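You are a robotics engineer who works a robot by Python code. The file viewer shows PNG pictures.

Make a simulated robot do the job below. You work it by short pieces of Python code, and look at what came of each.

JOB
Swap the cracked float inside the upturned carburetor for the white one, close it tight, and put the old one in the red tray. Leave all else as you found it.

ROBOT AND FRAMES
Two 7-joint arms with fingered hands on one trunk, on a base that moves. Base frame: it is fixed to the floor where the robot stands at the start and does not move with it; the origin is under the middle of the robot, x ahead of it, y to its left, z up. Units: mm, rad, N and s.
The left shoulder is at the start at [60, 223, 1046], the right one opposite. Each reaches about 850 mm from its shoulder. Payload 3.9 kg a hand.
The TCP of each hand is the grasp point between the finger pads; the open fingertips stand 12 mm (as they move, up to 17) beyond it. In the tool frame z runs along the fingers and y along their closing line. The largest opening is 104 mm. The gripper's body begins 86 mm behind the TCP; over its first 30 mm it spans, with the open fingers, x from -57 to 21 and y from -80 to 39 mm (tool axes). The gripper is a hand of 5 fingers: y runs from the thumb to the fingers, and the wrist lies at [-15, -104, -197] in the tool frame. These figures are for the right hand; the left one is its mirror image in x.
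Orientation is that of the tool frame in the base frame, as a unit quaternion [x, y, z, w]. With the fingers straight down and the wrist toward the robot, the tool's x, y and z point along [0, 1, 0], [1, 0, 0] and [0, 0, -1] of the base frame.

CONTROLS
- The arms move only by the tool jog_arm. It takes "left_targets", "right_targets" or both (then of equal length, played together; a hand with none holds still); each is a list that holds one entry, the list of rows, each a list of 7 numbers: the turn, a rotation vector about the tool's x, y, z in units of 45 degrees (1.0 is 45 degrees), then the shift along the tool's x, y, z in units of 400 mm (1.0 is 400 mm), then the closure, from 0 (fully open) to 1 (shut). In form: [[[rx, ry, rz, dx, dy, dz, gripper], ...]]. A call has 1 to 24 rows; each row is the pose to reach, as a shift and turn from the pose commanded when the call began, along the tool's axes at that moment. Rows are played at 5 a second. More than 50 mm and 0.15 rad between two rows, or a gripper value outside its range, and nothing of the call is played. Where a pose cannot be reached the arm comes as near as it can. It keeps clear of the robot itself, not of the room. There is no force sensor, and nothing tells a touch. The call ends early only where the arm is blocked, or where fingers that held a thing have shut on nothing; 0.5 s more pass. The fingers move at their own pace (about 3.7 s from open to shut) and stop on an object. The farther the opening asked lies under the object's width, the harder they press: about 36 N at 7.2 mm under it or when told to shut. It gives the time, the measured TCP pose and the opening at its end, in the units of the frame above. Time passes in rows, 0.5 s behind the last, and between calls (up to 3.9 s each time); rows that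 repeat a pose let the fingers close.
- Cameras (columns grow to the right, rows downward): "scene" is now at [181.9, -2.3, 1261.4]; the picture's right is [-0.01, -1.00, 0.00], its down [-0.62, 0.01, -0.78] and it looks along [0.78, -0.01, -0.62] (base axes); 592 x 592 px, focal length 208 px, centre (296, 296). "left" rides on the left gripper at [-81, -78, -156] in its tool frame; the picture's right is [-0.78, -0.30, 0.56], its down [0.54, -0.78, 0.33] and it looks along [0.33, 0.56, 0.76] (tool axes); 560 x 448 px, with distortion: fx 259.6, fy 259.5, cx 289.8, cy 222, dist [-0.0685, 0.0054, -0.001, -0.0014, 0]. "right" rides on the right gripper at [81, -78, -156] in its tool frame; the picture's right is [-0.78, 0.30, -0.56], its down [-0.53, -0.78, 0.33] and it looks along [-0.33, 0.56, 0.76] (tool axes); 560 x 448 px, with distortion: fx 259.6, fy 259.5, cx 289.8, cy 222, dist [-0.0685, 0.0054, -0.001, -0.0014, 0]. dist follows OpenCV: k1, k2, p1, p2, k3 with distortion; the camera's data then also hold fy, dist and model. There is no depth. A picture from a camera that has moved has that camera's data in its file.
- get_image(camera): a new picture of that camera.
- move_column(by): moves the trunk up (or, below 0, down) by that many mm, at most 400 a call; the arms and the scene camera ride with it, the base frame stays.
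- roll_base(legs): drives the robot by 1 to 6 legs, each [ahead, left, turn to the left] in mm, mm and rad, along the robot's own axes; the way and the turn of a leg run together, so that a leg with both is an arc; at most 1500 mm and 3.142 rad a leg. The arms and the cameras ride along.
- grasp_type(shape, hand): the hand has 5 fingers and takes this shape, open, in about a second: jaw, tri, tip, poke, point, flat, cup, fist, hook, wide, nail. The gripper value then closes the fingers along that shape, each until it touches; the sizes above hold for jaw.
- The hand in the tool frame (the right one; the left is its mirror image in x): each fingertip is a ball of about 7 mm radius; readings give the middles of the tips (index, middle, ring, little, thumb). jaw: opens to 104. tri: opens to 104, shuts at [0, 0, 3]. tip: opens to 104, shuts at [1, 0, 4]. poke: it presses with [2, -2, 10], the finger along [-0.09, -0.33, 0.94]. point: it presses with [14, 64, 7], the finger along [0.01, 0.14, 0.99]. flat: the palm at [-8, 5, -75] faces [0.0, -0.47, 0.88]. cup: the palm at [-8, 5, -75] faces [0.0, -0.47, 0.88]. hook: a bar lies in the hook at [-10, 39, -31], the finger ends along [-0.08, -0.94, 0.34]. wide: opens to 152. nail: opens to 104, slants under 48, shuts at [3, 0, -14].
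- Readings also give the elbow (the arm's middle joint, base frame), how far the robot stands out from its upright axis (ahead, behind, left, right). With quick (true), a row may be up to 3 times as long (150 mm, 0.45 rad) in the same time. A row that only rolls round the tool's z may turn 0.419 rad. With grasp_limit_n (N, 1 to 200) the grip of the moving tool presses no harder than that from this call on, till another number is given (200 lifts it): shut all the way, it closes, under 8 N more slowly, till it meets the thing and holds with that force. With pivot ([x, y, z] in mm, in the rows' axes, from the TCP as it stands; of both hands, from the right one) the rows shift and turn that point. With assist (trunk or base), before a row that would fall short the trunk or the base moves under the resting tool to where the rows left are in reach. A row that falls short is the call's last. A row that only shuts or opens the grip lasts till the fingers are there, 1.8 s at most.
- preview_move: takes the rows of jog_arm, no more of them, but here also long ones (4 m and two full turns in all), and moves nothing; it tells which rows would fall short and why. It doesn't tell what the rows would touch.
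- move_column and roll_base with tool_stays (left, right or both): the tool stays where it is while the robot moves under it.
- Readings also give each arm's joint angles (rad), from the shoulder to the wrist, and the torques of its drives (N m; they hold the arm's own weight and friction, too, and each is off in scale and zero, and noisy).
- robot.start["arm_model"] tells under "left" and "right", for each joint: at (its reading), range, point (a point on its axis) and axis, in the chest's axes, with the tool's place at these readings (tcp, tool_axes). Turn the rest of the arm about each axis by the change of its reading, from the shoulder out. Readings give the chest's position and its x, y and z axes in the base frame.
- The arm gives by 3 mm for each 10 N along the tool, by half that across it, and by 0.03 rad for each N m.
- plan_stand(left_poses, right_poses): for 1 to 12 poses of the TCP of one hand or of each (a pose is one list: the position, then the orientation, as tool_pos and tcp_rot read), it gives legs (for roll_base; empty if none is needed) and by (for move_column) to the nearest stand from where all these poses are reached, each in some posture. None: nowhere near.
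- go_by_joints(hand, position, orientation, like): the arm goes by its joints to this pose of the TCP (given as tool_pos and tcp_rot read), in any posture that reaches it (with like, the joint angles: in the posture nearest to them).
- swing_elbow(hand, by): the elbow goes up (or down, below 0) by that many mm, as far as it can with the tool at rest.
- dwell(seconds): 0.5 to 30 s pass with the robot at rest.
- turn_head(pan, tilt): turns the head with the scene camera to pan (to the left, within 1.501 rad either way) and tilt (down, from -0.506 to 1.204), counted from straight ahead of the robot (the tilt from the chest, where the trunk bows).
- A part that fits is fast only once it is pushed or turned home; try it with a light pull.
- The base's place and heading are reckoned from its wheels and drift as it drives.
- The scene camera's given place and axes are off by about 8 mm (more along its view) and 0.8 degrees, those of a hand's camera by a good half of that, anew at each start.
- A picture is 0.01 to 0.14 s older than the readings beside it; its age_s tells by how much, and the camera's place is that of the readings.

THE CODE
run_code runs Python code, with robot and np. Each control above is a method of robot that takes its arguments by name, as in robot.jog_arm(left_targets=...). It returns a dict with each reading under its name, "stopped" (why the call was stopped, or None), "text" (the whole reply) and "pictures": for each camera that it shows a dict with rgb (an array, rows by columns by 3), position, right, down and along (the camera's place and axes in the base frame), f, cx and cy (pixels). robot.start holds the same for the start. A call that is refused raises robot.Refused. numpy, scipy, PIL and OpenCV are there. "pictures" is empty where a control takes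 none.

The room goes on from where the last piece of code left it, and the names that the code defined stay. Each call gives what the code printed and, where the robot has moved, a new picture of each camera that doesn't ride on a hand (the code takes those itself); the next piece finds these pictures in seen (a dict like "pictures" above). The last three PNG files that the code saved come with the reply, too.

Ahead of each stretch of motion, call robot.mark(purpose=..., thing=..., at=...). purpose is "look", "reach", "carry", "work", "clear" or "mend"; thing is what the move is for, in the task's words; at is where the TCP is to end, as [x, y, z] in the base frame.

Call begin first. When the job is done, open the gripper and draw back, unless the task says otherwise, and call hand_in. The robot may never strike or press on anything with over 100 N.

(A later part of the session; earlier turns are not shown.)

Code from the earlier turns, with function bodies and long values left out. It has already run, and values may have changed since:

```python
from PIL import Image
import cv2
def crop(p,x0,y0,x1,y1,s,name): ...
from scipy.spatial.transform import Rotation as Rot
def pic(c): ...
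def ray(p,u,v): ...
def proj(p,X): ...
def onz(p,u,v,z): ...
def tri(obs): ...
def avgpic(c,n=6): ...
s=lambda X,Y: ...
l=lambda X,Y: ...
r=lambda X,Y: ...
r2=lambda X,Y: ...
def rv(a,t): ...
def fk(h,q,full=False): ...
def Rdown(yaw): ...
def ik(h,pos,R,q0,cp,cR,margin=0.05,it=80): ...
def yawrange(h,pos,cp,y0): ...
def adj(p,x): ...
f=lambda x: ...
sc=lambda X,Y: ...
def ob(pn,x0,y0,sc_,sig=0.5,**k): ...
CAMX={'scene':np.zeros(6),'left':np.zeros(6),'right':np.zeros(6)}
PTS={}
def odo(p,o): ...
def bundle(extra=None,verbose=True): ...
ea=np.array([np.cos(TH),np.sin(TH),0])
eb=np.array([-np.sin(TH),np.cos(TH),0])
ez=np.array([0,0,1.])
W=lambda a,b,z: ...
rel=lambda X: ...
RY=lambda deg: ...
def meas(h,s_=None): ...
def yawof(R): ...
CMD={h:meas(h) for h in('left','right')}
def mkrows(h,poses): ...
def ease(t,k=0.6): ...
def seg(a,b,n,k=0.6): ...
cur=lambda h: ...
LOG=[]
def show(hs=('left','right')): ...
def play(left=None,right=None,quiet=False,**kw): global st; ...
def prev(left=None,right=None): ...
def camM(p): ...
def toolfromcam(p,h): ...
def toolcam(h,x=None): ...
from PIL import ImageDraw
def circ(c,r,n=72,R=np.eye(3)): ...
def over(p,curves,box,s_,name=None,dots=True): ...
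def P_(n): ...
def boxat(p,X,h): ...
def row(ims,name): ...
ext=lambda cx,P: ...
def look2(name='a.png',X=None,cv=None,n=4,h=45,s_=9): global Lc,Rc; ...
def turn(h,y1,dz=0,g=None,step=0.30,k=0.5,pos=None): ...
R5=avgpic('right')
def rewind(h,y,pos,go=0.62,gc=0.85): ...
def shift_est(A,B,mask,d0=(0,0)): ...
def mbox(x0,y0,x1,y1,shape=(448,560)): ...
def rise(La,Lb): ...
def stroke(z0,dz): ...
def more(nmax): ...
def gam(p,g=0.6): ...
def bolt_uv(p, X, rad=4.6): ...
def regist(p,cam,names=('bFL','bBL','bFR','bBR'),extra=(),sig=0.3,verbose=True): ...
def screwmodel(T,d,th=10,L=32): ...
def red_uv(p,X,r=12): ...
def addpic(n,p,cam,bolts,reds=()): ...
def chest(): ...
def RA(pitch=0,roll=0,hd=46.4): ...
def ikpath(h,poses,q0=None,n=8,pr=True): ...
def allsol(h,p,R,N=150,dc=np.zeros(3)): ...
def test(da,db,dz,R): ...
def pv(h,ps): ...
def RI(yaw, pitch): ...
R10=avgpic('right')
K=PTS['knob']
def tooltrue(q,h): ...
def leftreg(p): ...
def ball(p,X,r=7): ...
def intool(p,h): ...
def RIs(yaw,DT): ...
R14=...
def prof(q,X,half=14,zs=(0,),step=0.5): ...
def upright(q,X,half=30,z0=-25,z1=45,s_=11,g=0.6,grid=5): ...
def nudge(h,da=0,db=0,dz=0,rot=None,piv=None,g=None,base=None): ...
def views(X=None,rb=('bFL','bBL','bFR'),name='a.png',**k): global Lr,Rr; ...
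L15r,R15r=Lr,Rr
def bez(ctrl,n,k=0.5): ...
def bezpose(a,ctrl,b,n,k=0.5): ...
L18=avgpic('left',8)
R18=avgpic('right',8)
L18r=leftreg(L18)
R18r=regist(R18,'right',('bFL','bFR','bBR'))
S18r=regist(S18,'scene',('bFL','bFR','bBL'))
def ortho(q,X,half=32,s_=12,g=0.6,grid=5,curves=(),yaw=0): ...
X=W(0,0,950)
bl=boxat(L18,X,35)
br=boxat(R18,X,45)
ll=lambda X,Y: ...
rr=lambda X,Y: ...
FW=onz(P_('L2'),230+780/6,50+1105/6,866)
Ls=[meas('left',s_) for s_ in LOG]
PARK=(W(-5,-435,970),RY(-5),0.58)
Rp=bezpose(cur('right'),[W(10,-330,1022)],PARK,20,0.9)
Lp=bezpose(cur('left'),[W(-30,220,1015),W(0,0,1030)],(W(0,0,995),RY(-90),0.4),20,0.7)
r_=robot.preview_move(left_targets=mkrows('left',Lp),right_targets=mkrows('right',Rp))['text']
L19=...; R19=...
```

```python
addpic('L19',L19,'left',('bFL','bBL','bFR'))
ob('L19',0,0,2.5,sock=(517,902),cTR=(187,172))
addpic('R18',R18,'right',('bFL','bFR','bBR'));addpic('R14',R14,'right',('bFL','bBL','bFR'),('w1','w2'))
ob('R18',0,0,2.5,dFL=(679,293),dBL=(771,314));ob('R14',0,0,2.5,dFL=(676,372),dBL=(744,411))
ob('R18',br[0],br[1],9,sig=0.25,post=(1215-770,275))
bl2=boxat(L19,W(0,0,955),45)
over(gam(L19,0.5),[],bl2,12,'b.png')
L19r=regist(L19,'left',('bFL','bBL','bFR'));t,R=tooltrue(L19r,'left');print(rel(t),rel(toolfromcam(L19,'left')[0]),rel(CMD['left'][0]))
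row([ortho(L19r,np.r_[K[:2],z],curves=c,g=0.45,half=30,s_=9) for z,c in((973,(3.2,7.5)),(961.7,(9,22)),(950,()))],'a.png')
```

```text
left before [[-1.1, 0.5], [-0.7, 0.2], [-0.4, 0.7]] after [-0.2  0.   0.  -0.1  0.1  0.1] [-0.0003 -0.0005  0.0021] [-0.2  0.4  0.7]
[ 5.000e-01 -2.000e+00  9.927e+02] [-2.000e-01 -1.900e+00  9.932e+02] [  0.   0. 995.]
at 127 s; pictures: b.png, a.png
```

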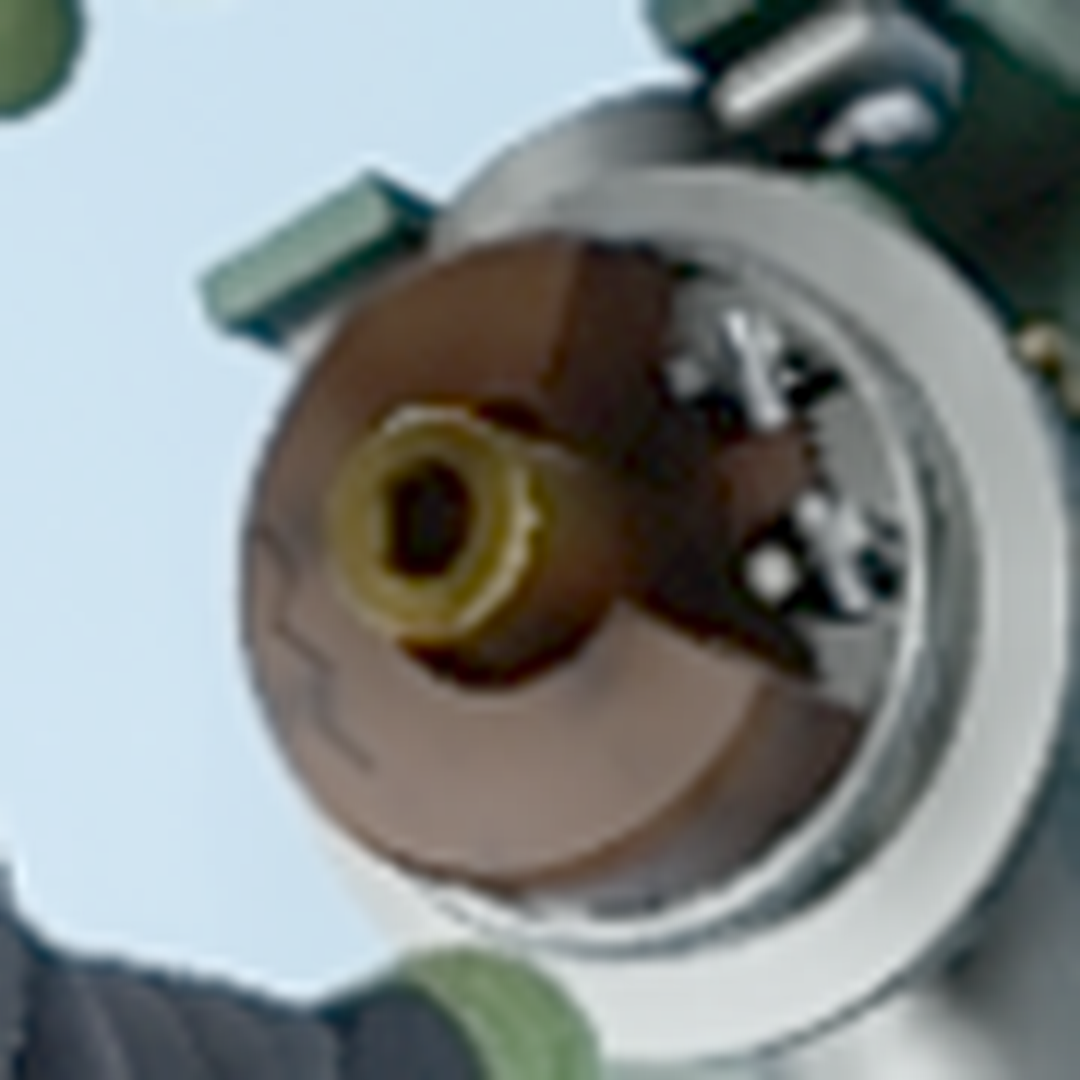

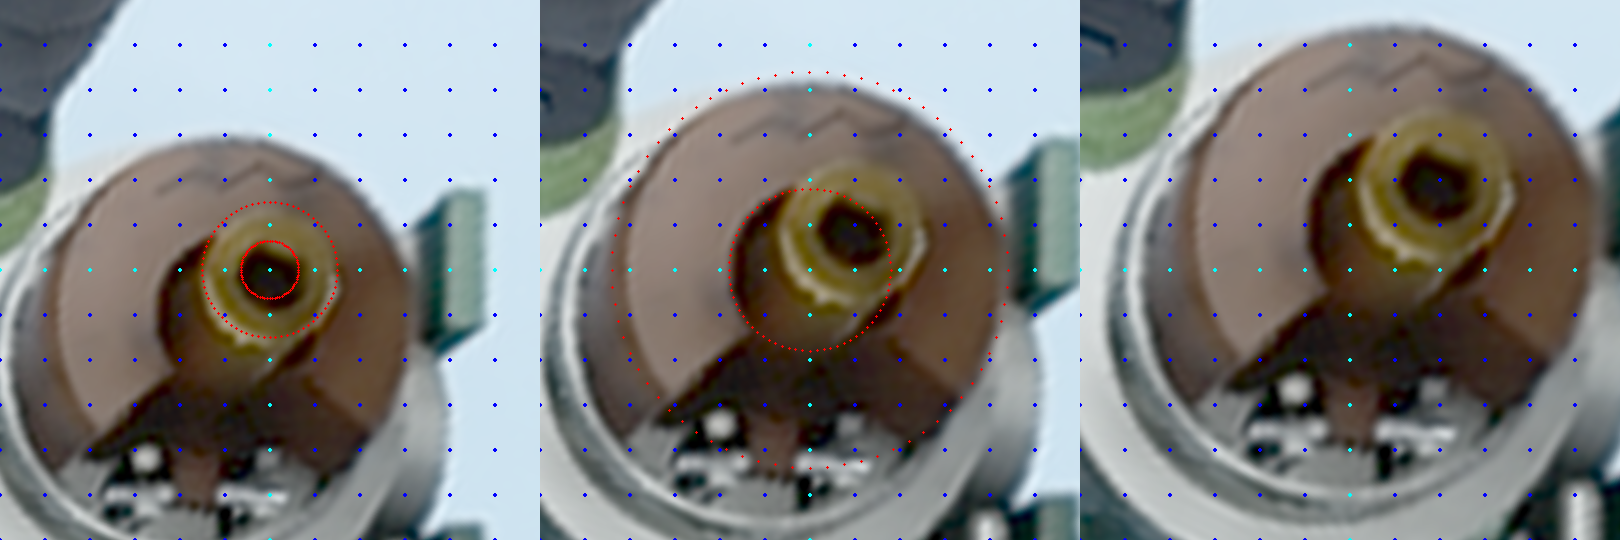

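```python
ob('L19',bl2[0],bl2[1],12,sig=0.25,post=(430,522))
px=bundle(ext);print(rel(PTS['post']),rel(PTS['knob']))
L19r=P_('L19');t,R=tooltrue(L19r,'left');print(rel(t))
off=t-CMD['left'][0];CMD['left']=(t.copy(),CMD['left'][1])
PO=PTS['post'].copy()
g1=(np.r_[PO[:2],959],RY(-90),0.42)
play(left=seg(cur('left'),g1,6)+[(g1[0],g1[1],0.70)],grasp_limit_n=12)
L20=avgpic('left',8);L20r=regist(L20,'left',('bFL','bBL','bFR'));t,R=tooltrue(L20r,'left');print(rel(t),yawof(R));FLOAT_CMD=cur('left')
over(gam(L20,0.5),[],boxat(L20,W(0,0,955),55),10,'b.png')
```

```text
scene [-0.0028 -0.0192  0.0125] [ 1.2 -7.6  7.8] sd [0.004  0.0039 0.0036] [2.1 2.4 2.2]
left [ 0.0013  0.0059 -0.0055] [-0.8 -0.6  4.5] sd [0.0022 0.0021 0.0022] [0.6 0.7 1.1]
right [-0.003   0.0066  0.0039] [0.7 1.6 3.6] sd [0.0018 0.0017 0.0021] [0.5 0.5 0.8]
odo [4.079e+00 2.550e-01 1.000e-03] rms 0.54 max 2.5
bBL [851.   -3.3 866.6] [0.5 0.5 0.9]
bBR [ 893.2 -117.7  866.6] [0.5 0.5 0.9]
bFL [774.1 -31.4 866.6] [0.5 0.5 0.9]
bFR [ 816.1 -145.7  866.6] [0.5 0.5 0.9]
cTR [1225.3 -472.9 1115.2] [3.6 3.1 1.6]
dBL [1061.8  177.2  856.8] [1.4 1.3 1.2]
dBR [1095.5  -20.   856.8] [1.4 0.9 1.2]
dFL [973.6 159.6 856.9] [1.2 1.1 1.2]
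dFR [1007.8  -35.5  856.9] [0.9 0.7 1.1]
knob [833.7 -74.2 994. ] [0.4 0.4 0.8]
n5 [1052.6  -99.6  964.3] [1.  0.7 1.1]
post [832.9 -74.2 973.1] [0.6 0.5 1. ]
sTip [831.3 -63.1 991.5] [0.6 0.5 0.9]
sTop [818.9 -91.5 991.3] [0.9 0.5 1.2]
sock [1046.7    1.1  878.8] [1.2 0.8 1.3]
w1 [1037.5 -145.6  922.9] [0.8 0.7 0.9]
w2 [1068.4 -174.7  964.4] [1.  0.8 1. ]
[-8.000e-01  1.000e-01  9.731e+02] [-1.00e-01 -2.00e-01  9.94e+02]
[ 8.00e-01 -1.60e+00  9.93e+02]
left t 129.5 rel [-1.3e+00  8.0e-01  9.6e+02] yaw -90.1 meas-cmd [-0.5  0.7  1. ] [ 0.005  0.005 -0.001] w 37.7 stopped None
   q [1.677, 0.407, -1.112, 1.56, 1.766, -1.415, -0.412] tq [15.4, -0.1, 7.33, 1.03, 0.3, 0.52, 0.11]
   tips [[-8.8, 26.2, 3.9], [8.3, 26.0, 3.8], [25.5, -7.0, -60.2], [36.2, -7.8, -67.1], [-0.3, -26.5, 2.9]]
left before [[0.4, 1.1], [0.3, 0.7], [0.2, 1.1]] after [ 0.1  0.1 -0.  -0.2 -0.1  0.2] [-0.0013  0.0005  0.0001] [0.3 0.6 0.3]
[-6.000e-01  8.000e-01  9.602e+02] -90.00520774461793
at 130 s; pictures: scene, b.png
```

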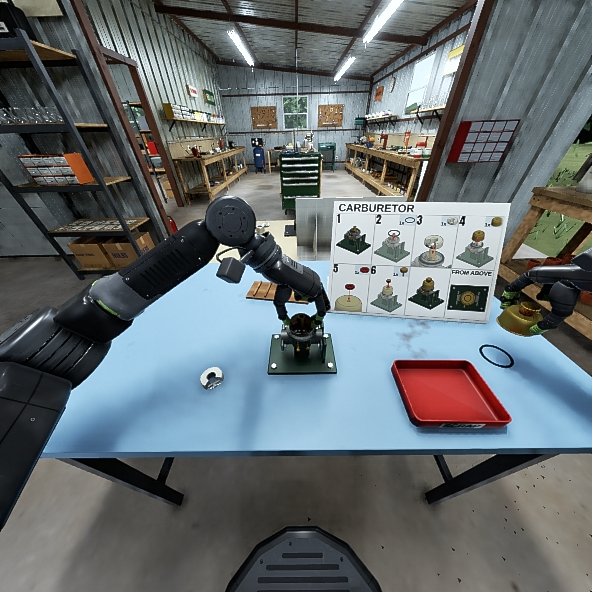

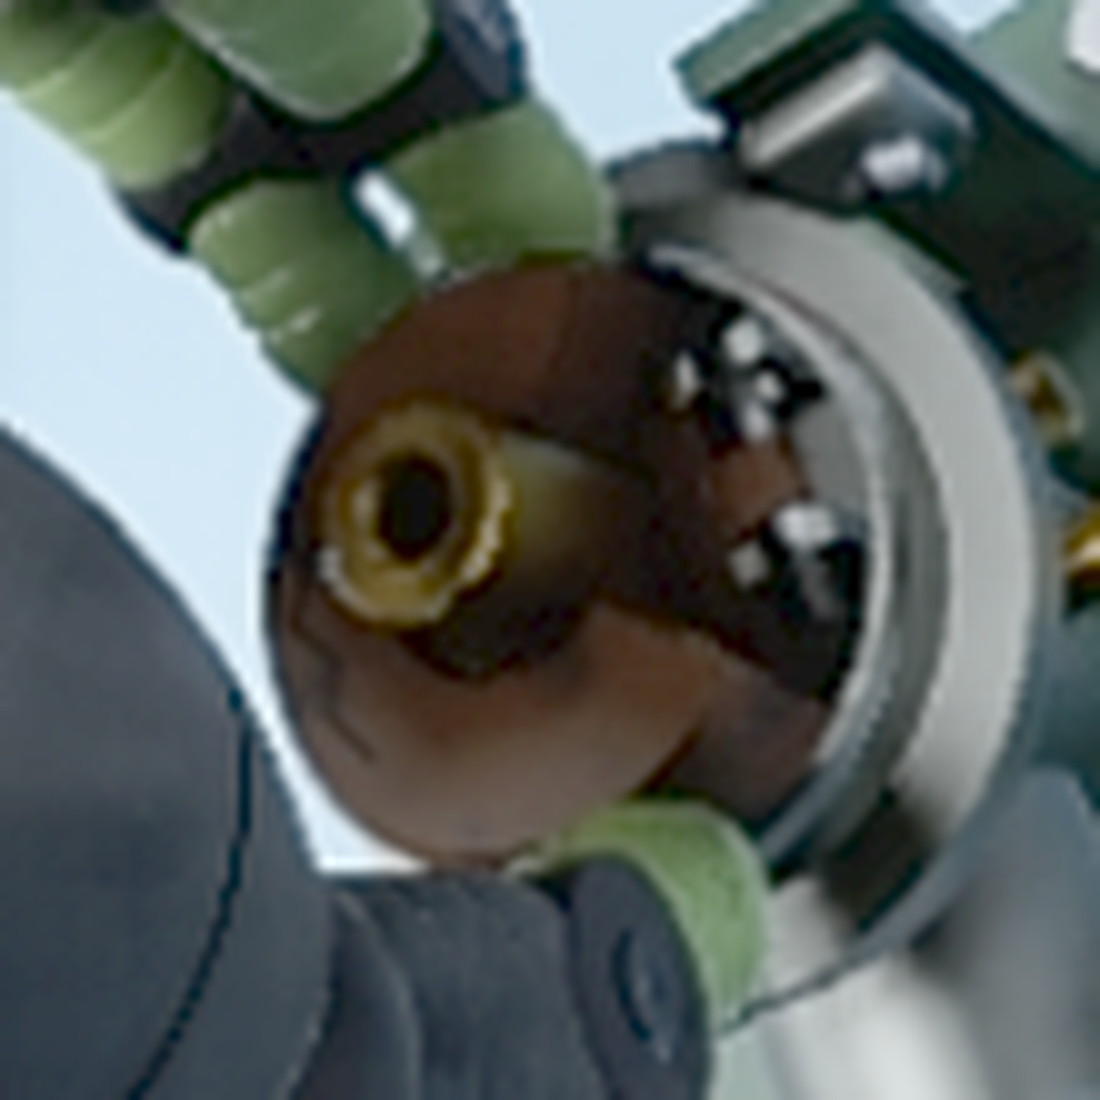

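```python
robot.mark(purpose='carry',thing='cracked float to the red tray',at=W(-105,-250,868).round().tolist())
play(left=seg(cur('left'),nudge('left',0,-0.3,9),4))
L21=avgpic('left',8);L21r=regist(L21,'left',('bFL','bBL','bFR'));t,R=tooltrue(L21r,'left');print(rel(t),yawof(R))
BF=boxat(L20,W(0,0,955),55)
over(gam(L21,0.5),[],BF,10,'b.png')
```

```text
left t 130.7 rel [ -1.4   1.6 969.5] yaw -90.1 meas-cmd [-0.6  1.8  1.5] [ 0.004  0.003 -0.001] w 38.0 stopped None
   q [1.691, 0.401, -1.105, 1.553, 1.775, -1.428, -0.405] tq [15.95, -0.4, 7.24, 0.84, 0.42, 0.63, 0.0]
   tips [[-8.8, 26.2, 3.9], [8.3, 26.0, 3.8], [26.2, -4.2, -64.4], [37.4, -6.2, -70.0], [-0.3, -26.5, 2.9]]
left before [[0.5, -0.5], [1.2, -0.7], [0.9, 0.3]] after [-0.1 -0.   0.1 -0.1  0.   0.2] [ 0.0001  0.0015 -0.0004] [0.8 0.2 1.3]
[-9.000e-01  5.000e-01  9.679e+02] -89.98094747809688
at 131 s; pictures: scene, b.png
```

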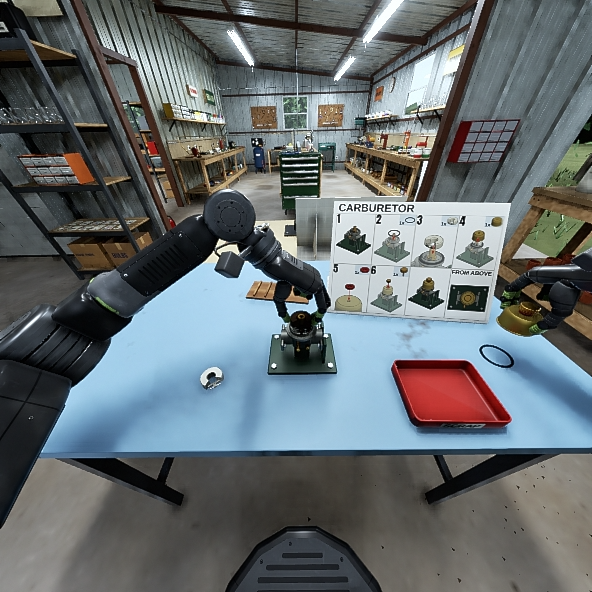

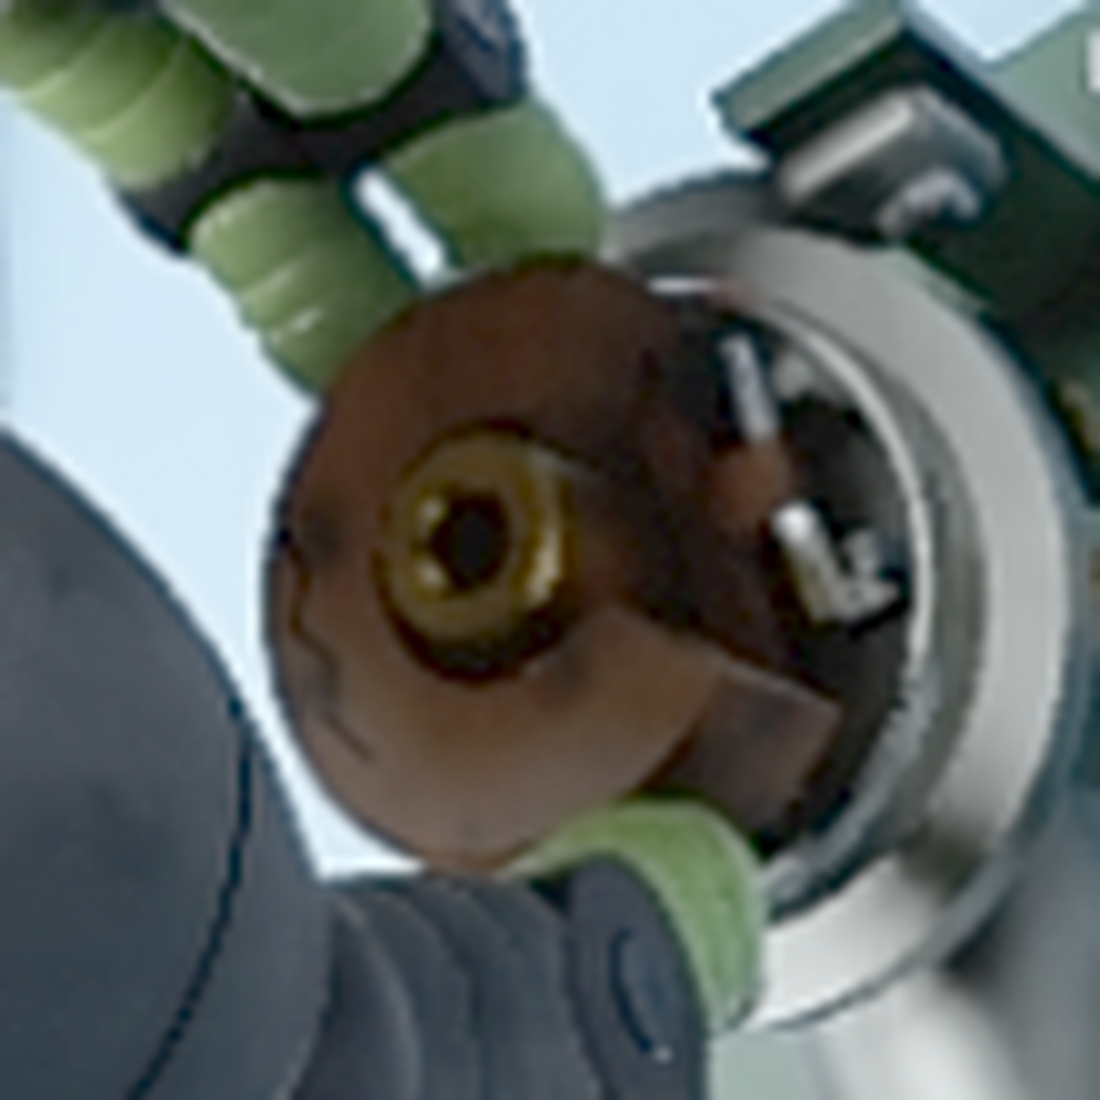

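```python
a1=nudge('left',0,0,24)
a2=(W(-105,-245,868),RY(-85),0.70)
ps=seg(cur('left'),a1,4,0.1)+bezpose(a1,[a1[0]+30*ez,W(-105,-245,1010)],a2,17,0.7)
r_=pv('left',ps);print(r_,[rel(p[0]).round() .tolist() for p in ps[4::3]])
if r_.startswith('every'):
    play(left=ps)
    L22=avgpic('left');crop(L22,0,0,560,448,2.5,'l.png')
```

```text
every row is in reach [[-1.0, -1.0, 994.0], [-8.0, -17.0, 1003.0], [-34.0, -79.0, 1003.0], [-72.0, -167.0, 978.0], [-98.0, -228.0, 927.0], [-105.0, -245.0, 878.0]]
left t 135.2 rel [-104.4 -243.5  868.6] yaw -85.4 meas-cmd [0.6 1.5 0.6] [ 0.003  0.003 -0.007] w 37.6 stopped None
   q [1.798, -0.14, -1.564, 1.459, 1.545, -0.935, 0.134] tq [12.65, 0.14, 7.25, -0.09, -0.05, 0.67, 0.06]
   tips [[-8.8, 26.2, 3.9], [8.3, 26.0, 3.8], [25.2, -3.7, -64.6], [37.4, -6.2, -70.0], [-0.3, -26.5, 2.9]]
at 135 s; pictures: scene, l.png
```

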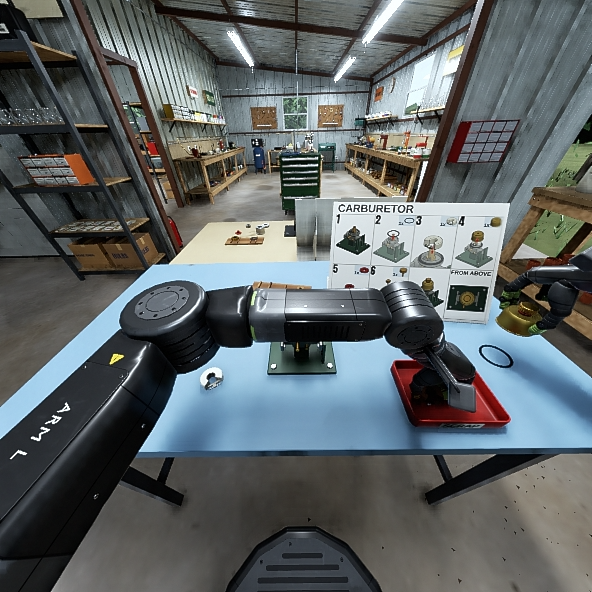

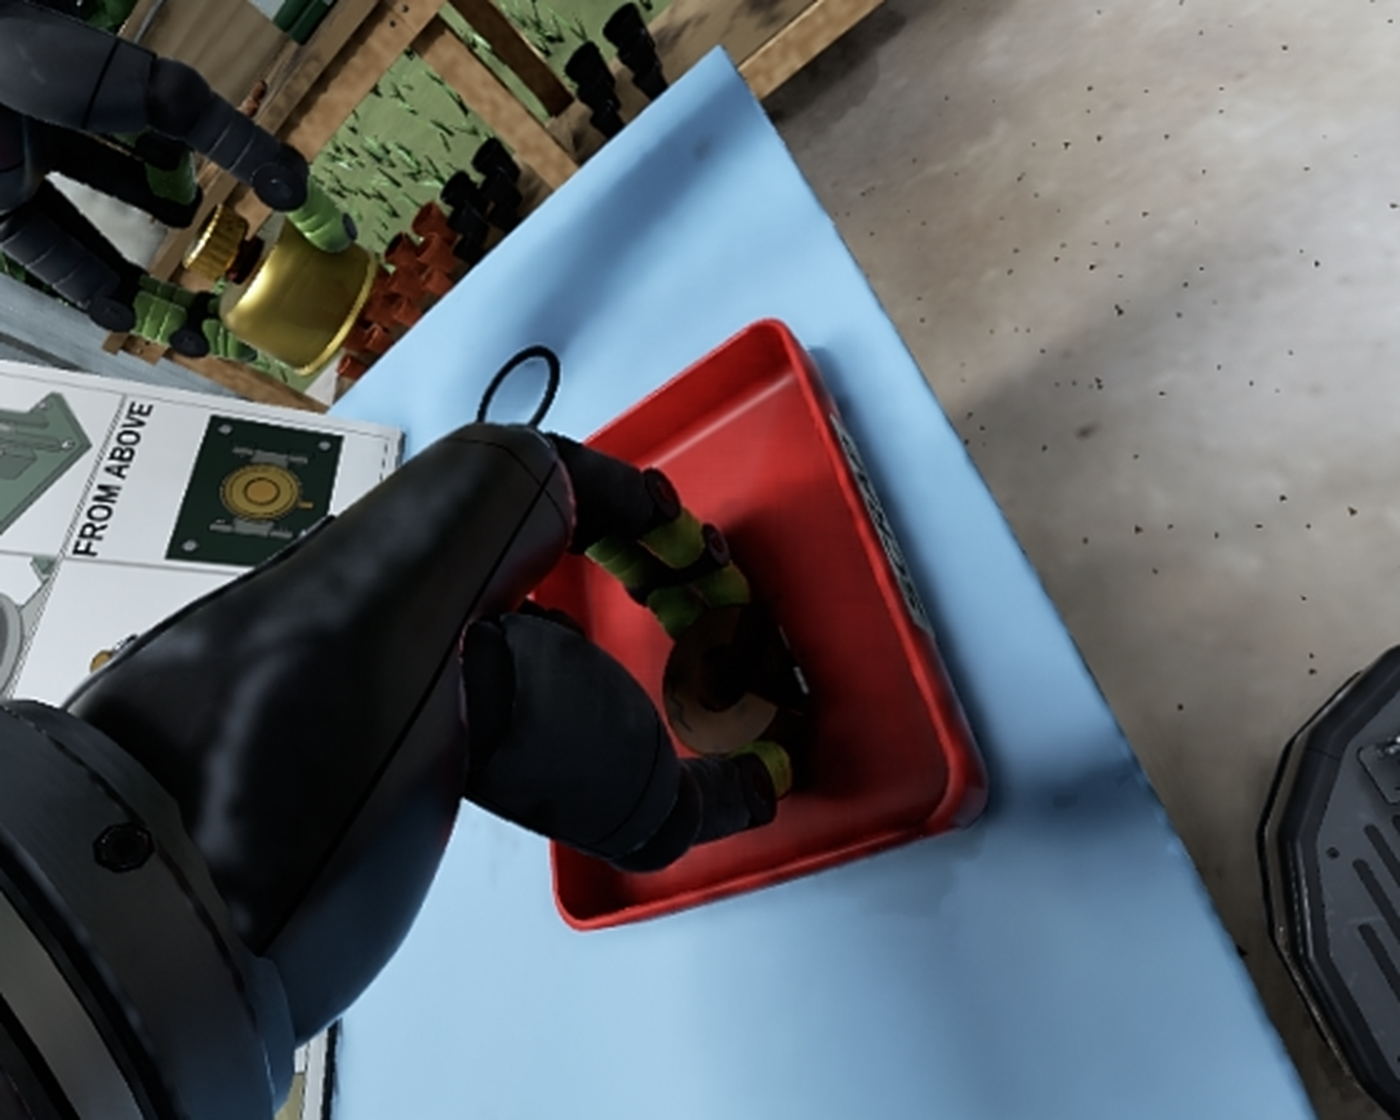

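```python
R22=avgpic('right',8)
FWC=W(-62.6,189.8,866)
robot.mark(purpose='clear',thing='cracked float in the red tray',at=(FWC+65*ez).round().tolist())
p,R,g=cur('left')
a0=(p-1*ez,R,0.70);a1=(p-1*ez,R,0.47)
a2=(FWC+65*ez,RY(-57),0.40)
ps=[a0,a1]+bezpose(a1,[p+110*ez,W(-120,-200,1000),W(-125,120,990)],a2,19,0.7)
r_=pv('left',ps);print(r_,[rel(p[0]).round() .tolist() for p in ps[2::2]])
if r_.startswith('every'):
    play(left=ps)
    L23=avgpic('left',8);R23=avgpic('right',8);S23=avgpic('scene')
    crop(L23,0,0,560,448,2.5,'l.png')
    R23r=adj(R23,CAMX['right']);L22r=adj(L22,CAMX['left']);S23r=regist(S23,'scene',('bFL','bFR','bBL'))
    GC,e=tri([(P_('L19'),675/2.5,230/2.5),(adj(R19,CAMX['right']),460/2,602/2)]);print(rel(GC),e)
    row([ortho(q,GC,curves=(26,30.5),g=1,s_=8,half=38) for q in(R23r,L22r)],'b.png')
```

```text
every row is in reach [[-105.0, -245.0, 876.0], [-106.0, -242.0, 903.0], [-108.0, -230.0, 934.0], [-111.0, -195.0, 961.0], [-113.0, -130.0, 977.0], [-111.0, -40.0, 981.0], [-104.0, 54.0, 973.0], [-90.0, 128.0, 958.0], [-74.0, 172.0, 942.0], [-63.0, 190.0, 931.0]]
left t 141.0 rel [-60.7 192.2 930.9] yaw -57.1 meas-cmd [ 1.9  2.4 -0.1] [-0.002  0.004 -0.002] w 62.8 stopped None
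   q [1.902, 1.161, -1.457, 2.129, 1.772, -1.112, -0.009] tq [9.31, -1.94, 7.13, -0.57, -0.02, 0.74, 0.07]
   tips [[-9.0, 37.9, 3.9], [9.1, 39.1, 4.0], [25.1, -6.6, -55.3], [36.4, -7.7, -62.1], [0.0, -38.7, 2.3]]
scene before [[-0.8, 0.1], [-0.9, 0.2], [-0.5, 0.5]] after [-0.1 -0.1 -0.2 -0.   0.2  0.2] [-0.0009 -0.0023  0.0007] [-0.5  0.1  0.2]
[ -15.1 -442.9  851.4] [0.1, 0.1]
at 141 s; pictures: scene, l.png, b.png
```

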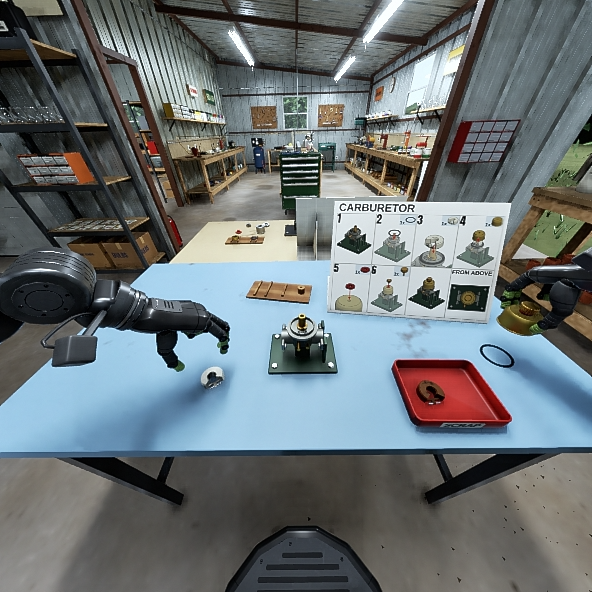

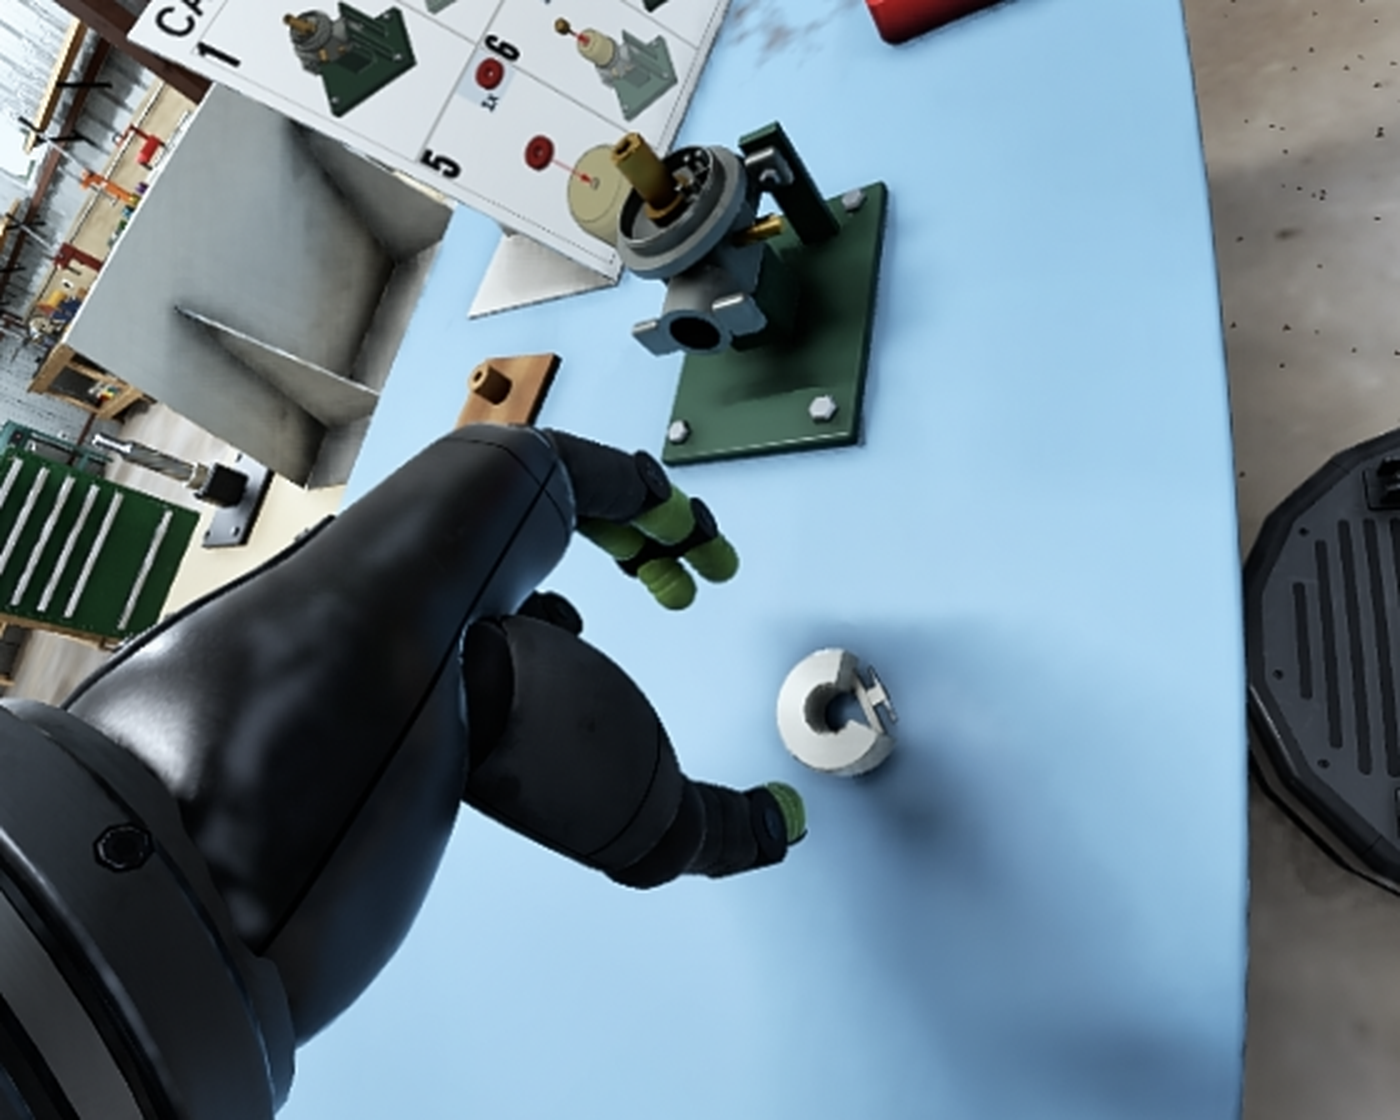

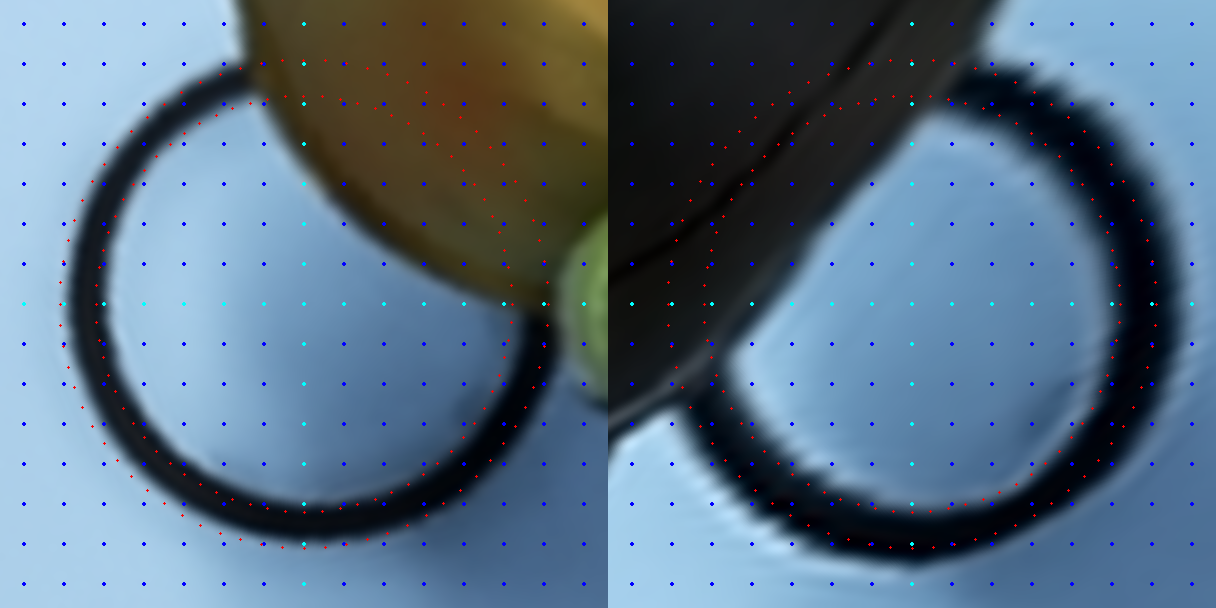

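```python
def plane(q,X,u,v,hu,hv,s_,g=0.55,grid=5,marks=()):
    ts=(np.arange(int(2*hu*s_))+.5)/s_-hu;zs=(np.arange(int(2*hv*s_))+.5)/s_-hv
    T,Z=np.meshgrid(ts,zs);uv=(proj(q,X+T.reshape(-1,1)*u+Z.reshape(-1,1)*v)-0.5).astype(np.float32).reshape(*T.shape,2)
    im=Image.fromarray(cv2.remap(gam(q,g)['rgb'],uv[...,0],uv[...,1],cv2.INTER_LANCZOS4));dr=ImageDraw.Draw(im)
    for z in np.arange(-(hv//grid)*grid,hv,grid):
        for t in np.arange(-(hu//grid)*grid,hu,grid):
            x=(t+hu)*s_;y=(hv+z)*s_;dr.ellipse([x-1.3,y-1.3,x+1.3,y+1.3],fill='cyan' if t==0 or z==0 else 'blue')
    return im
t,R=toolfromcam(R22,'right');i1=plane(L22r,t,R[:,1],R[:,2],55,28,14)
t,R=tooltrue(P_('R10'),'right');i2=plane(P_('L10'),t,R[:,1],R[:,2],55,28,14)
i1.save('a.png');i2.save('b.png')
row([over(gam(R10),[],(0,360,60,448),10),over(gam(R5),[],(185,0,275,50),10)],'c.png')
```

```text
at 141 s; pictures: a.png, b.png, c.png
```

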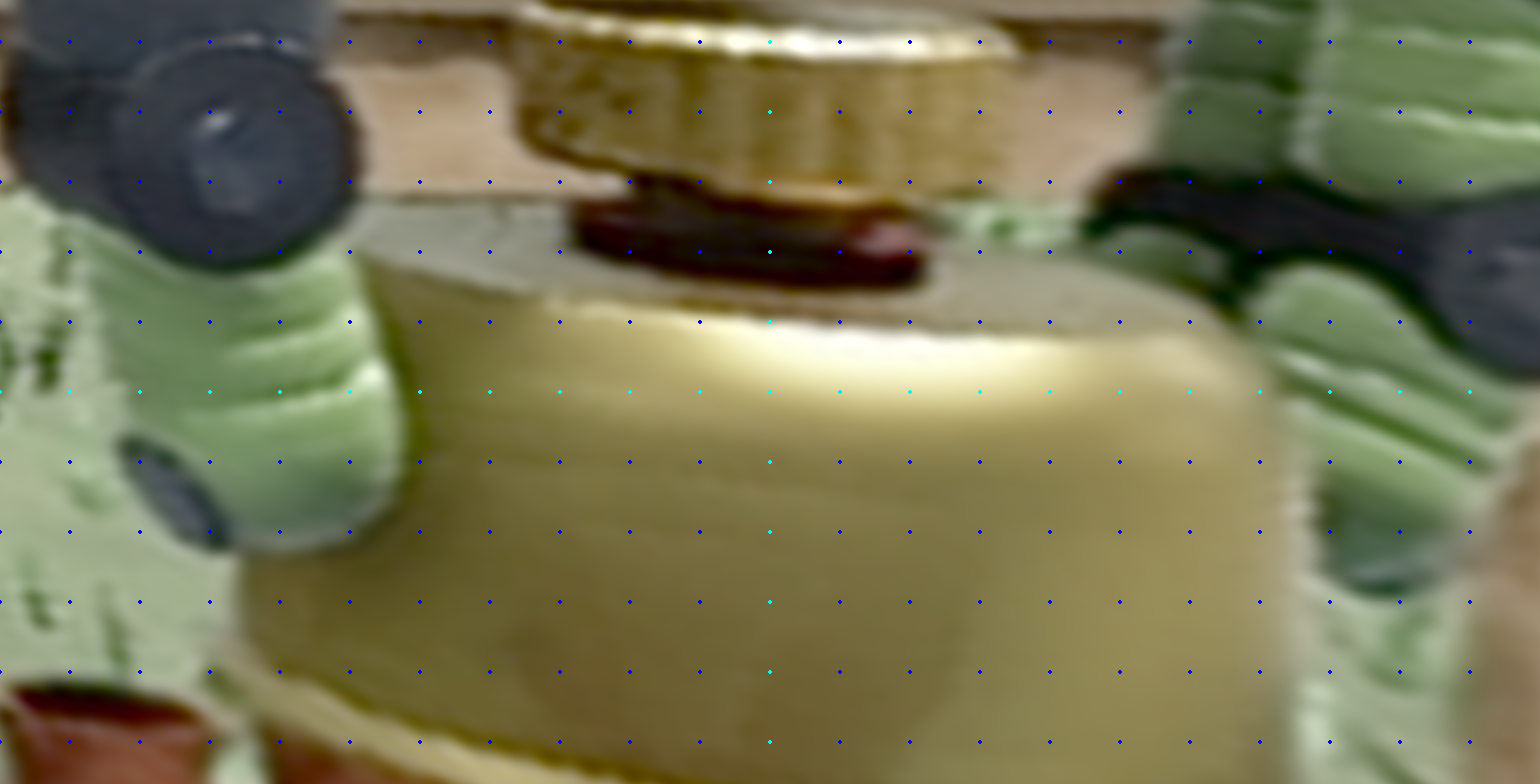

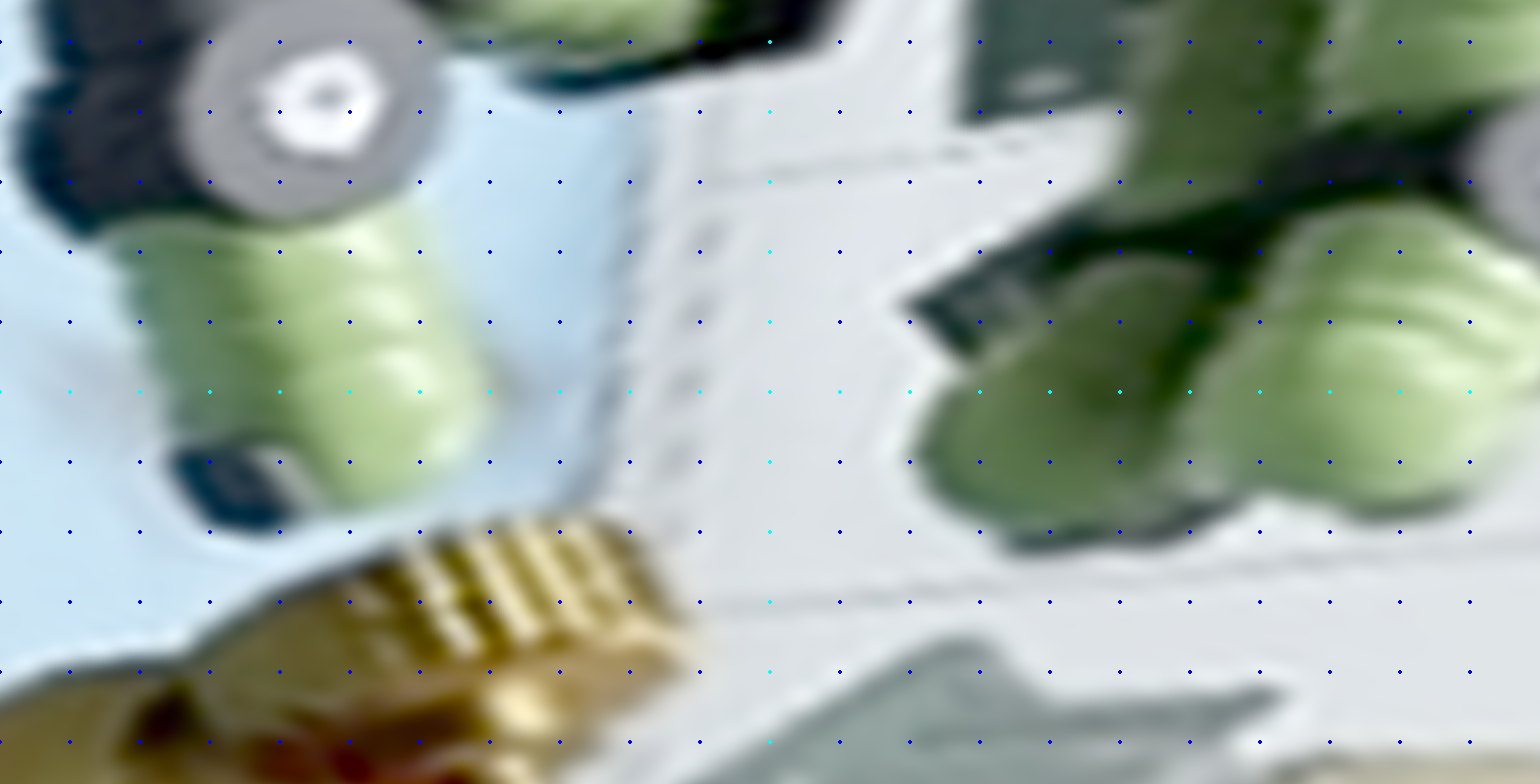

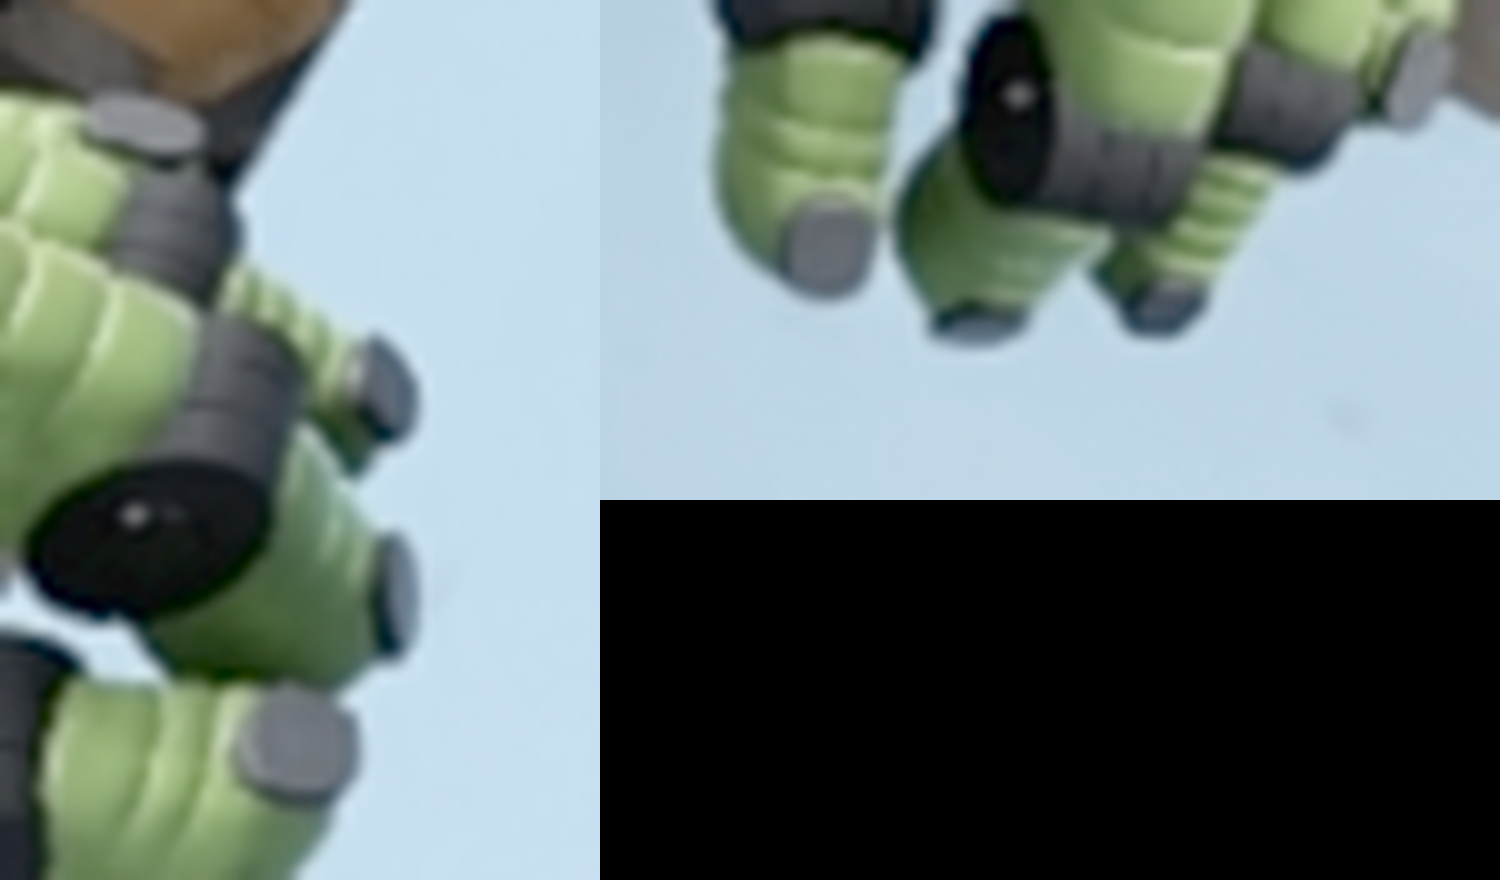

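```python
print(rel(np.mean([meas('right',s_)[0] for s_ in LOG[-5:]],0)),rel(CMD['right'][0]))
BP=W(15,-325,877.5)
a2=(BP,RY(5),0.58)
ps=bezpose(cur('right'),[W(15,-325,965),W(15,-325,910)],a2,13,0.9)
r_=pv('right',ps);print(r_)
if r_.startswith('every'):
    robot.mark(purpose='mend',thing='carburetor bowl, set down to free the hand for the gasket',at=BP.round().tolist())
    play(right=ps)
    R24=avgpic('right');print(rel(toolfromcam(R24,'right')[0]))
    row([over(gam(q),[],(220,220,330,320),5) for q in(R18,R23,R24)],'b.png')
    crop(R24,0,0,560,448,2,'r.png')
```

```text
[  -5.3 -434.   967.8] [  -5. -435.  970.]
every row is in reach
right t 143.9 rel [  14.4 -322.8  875.6] yaw 4.6 meas-cmd [-0.6  2.2 -1.9] [ 0.004  0.002 -0.008] w 50.5 stopped None
   q [2.213, 1.306, -2.018, 2.028, -1.88, 1.014, -2.395] tq [11.01, -6.67, 9.71, -1.59, -0.4, -0.45, 0.19]
   tips [[8.7, 31.6, 4.1], [-8.9, 32.1, 4.2], [-25.0, -3.6, -65.0], [-37.1, -6.1, -70.9], [-0.1, -34.6, 2.9]]
[  13.8 -324.2  875.6]
at 144 s; pictures: scene, b.png, r.png
```

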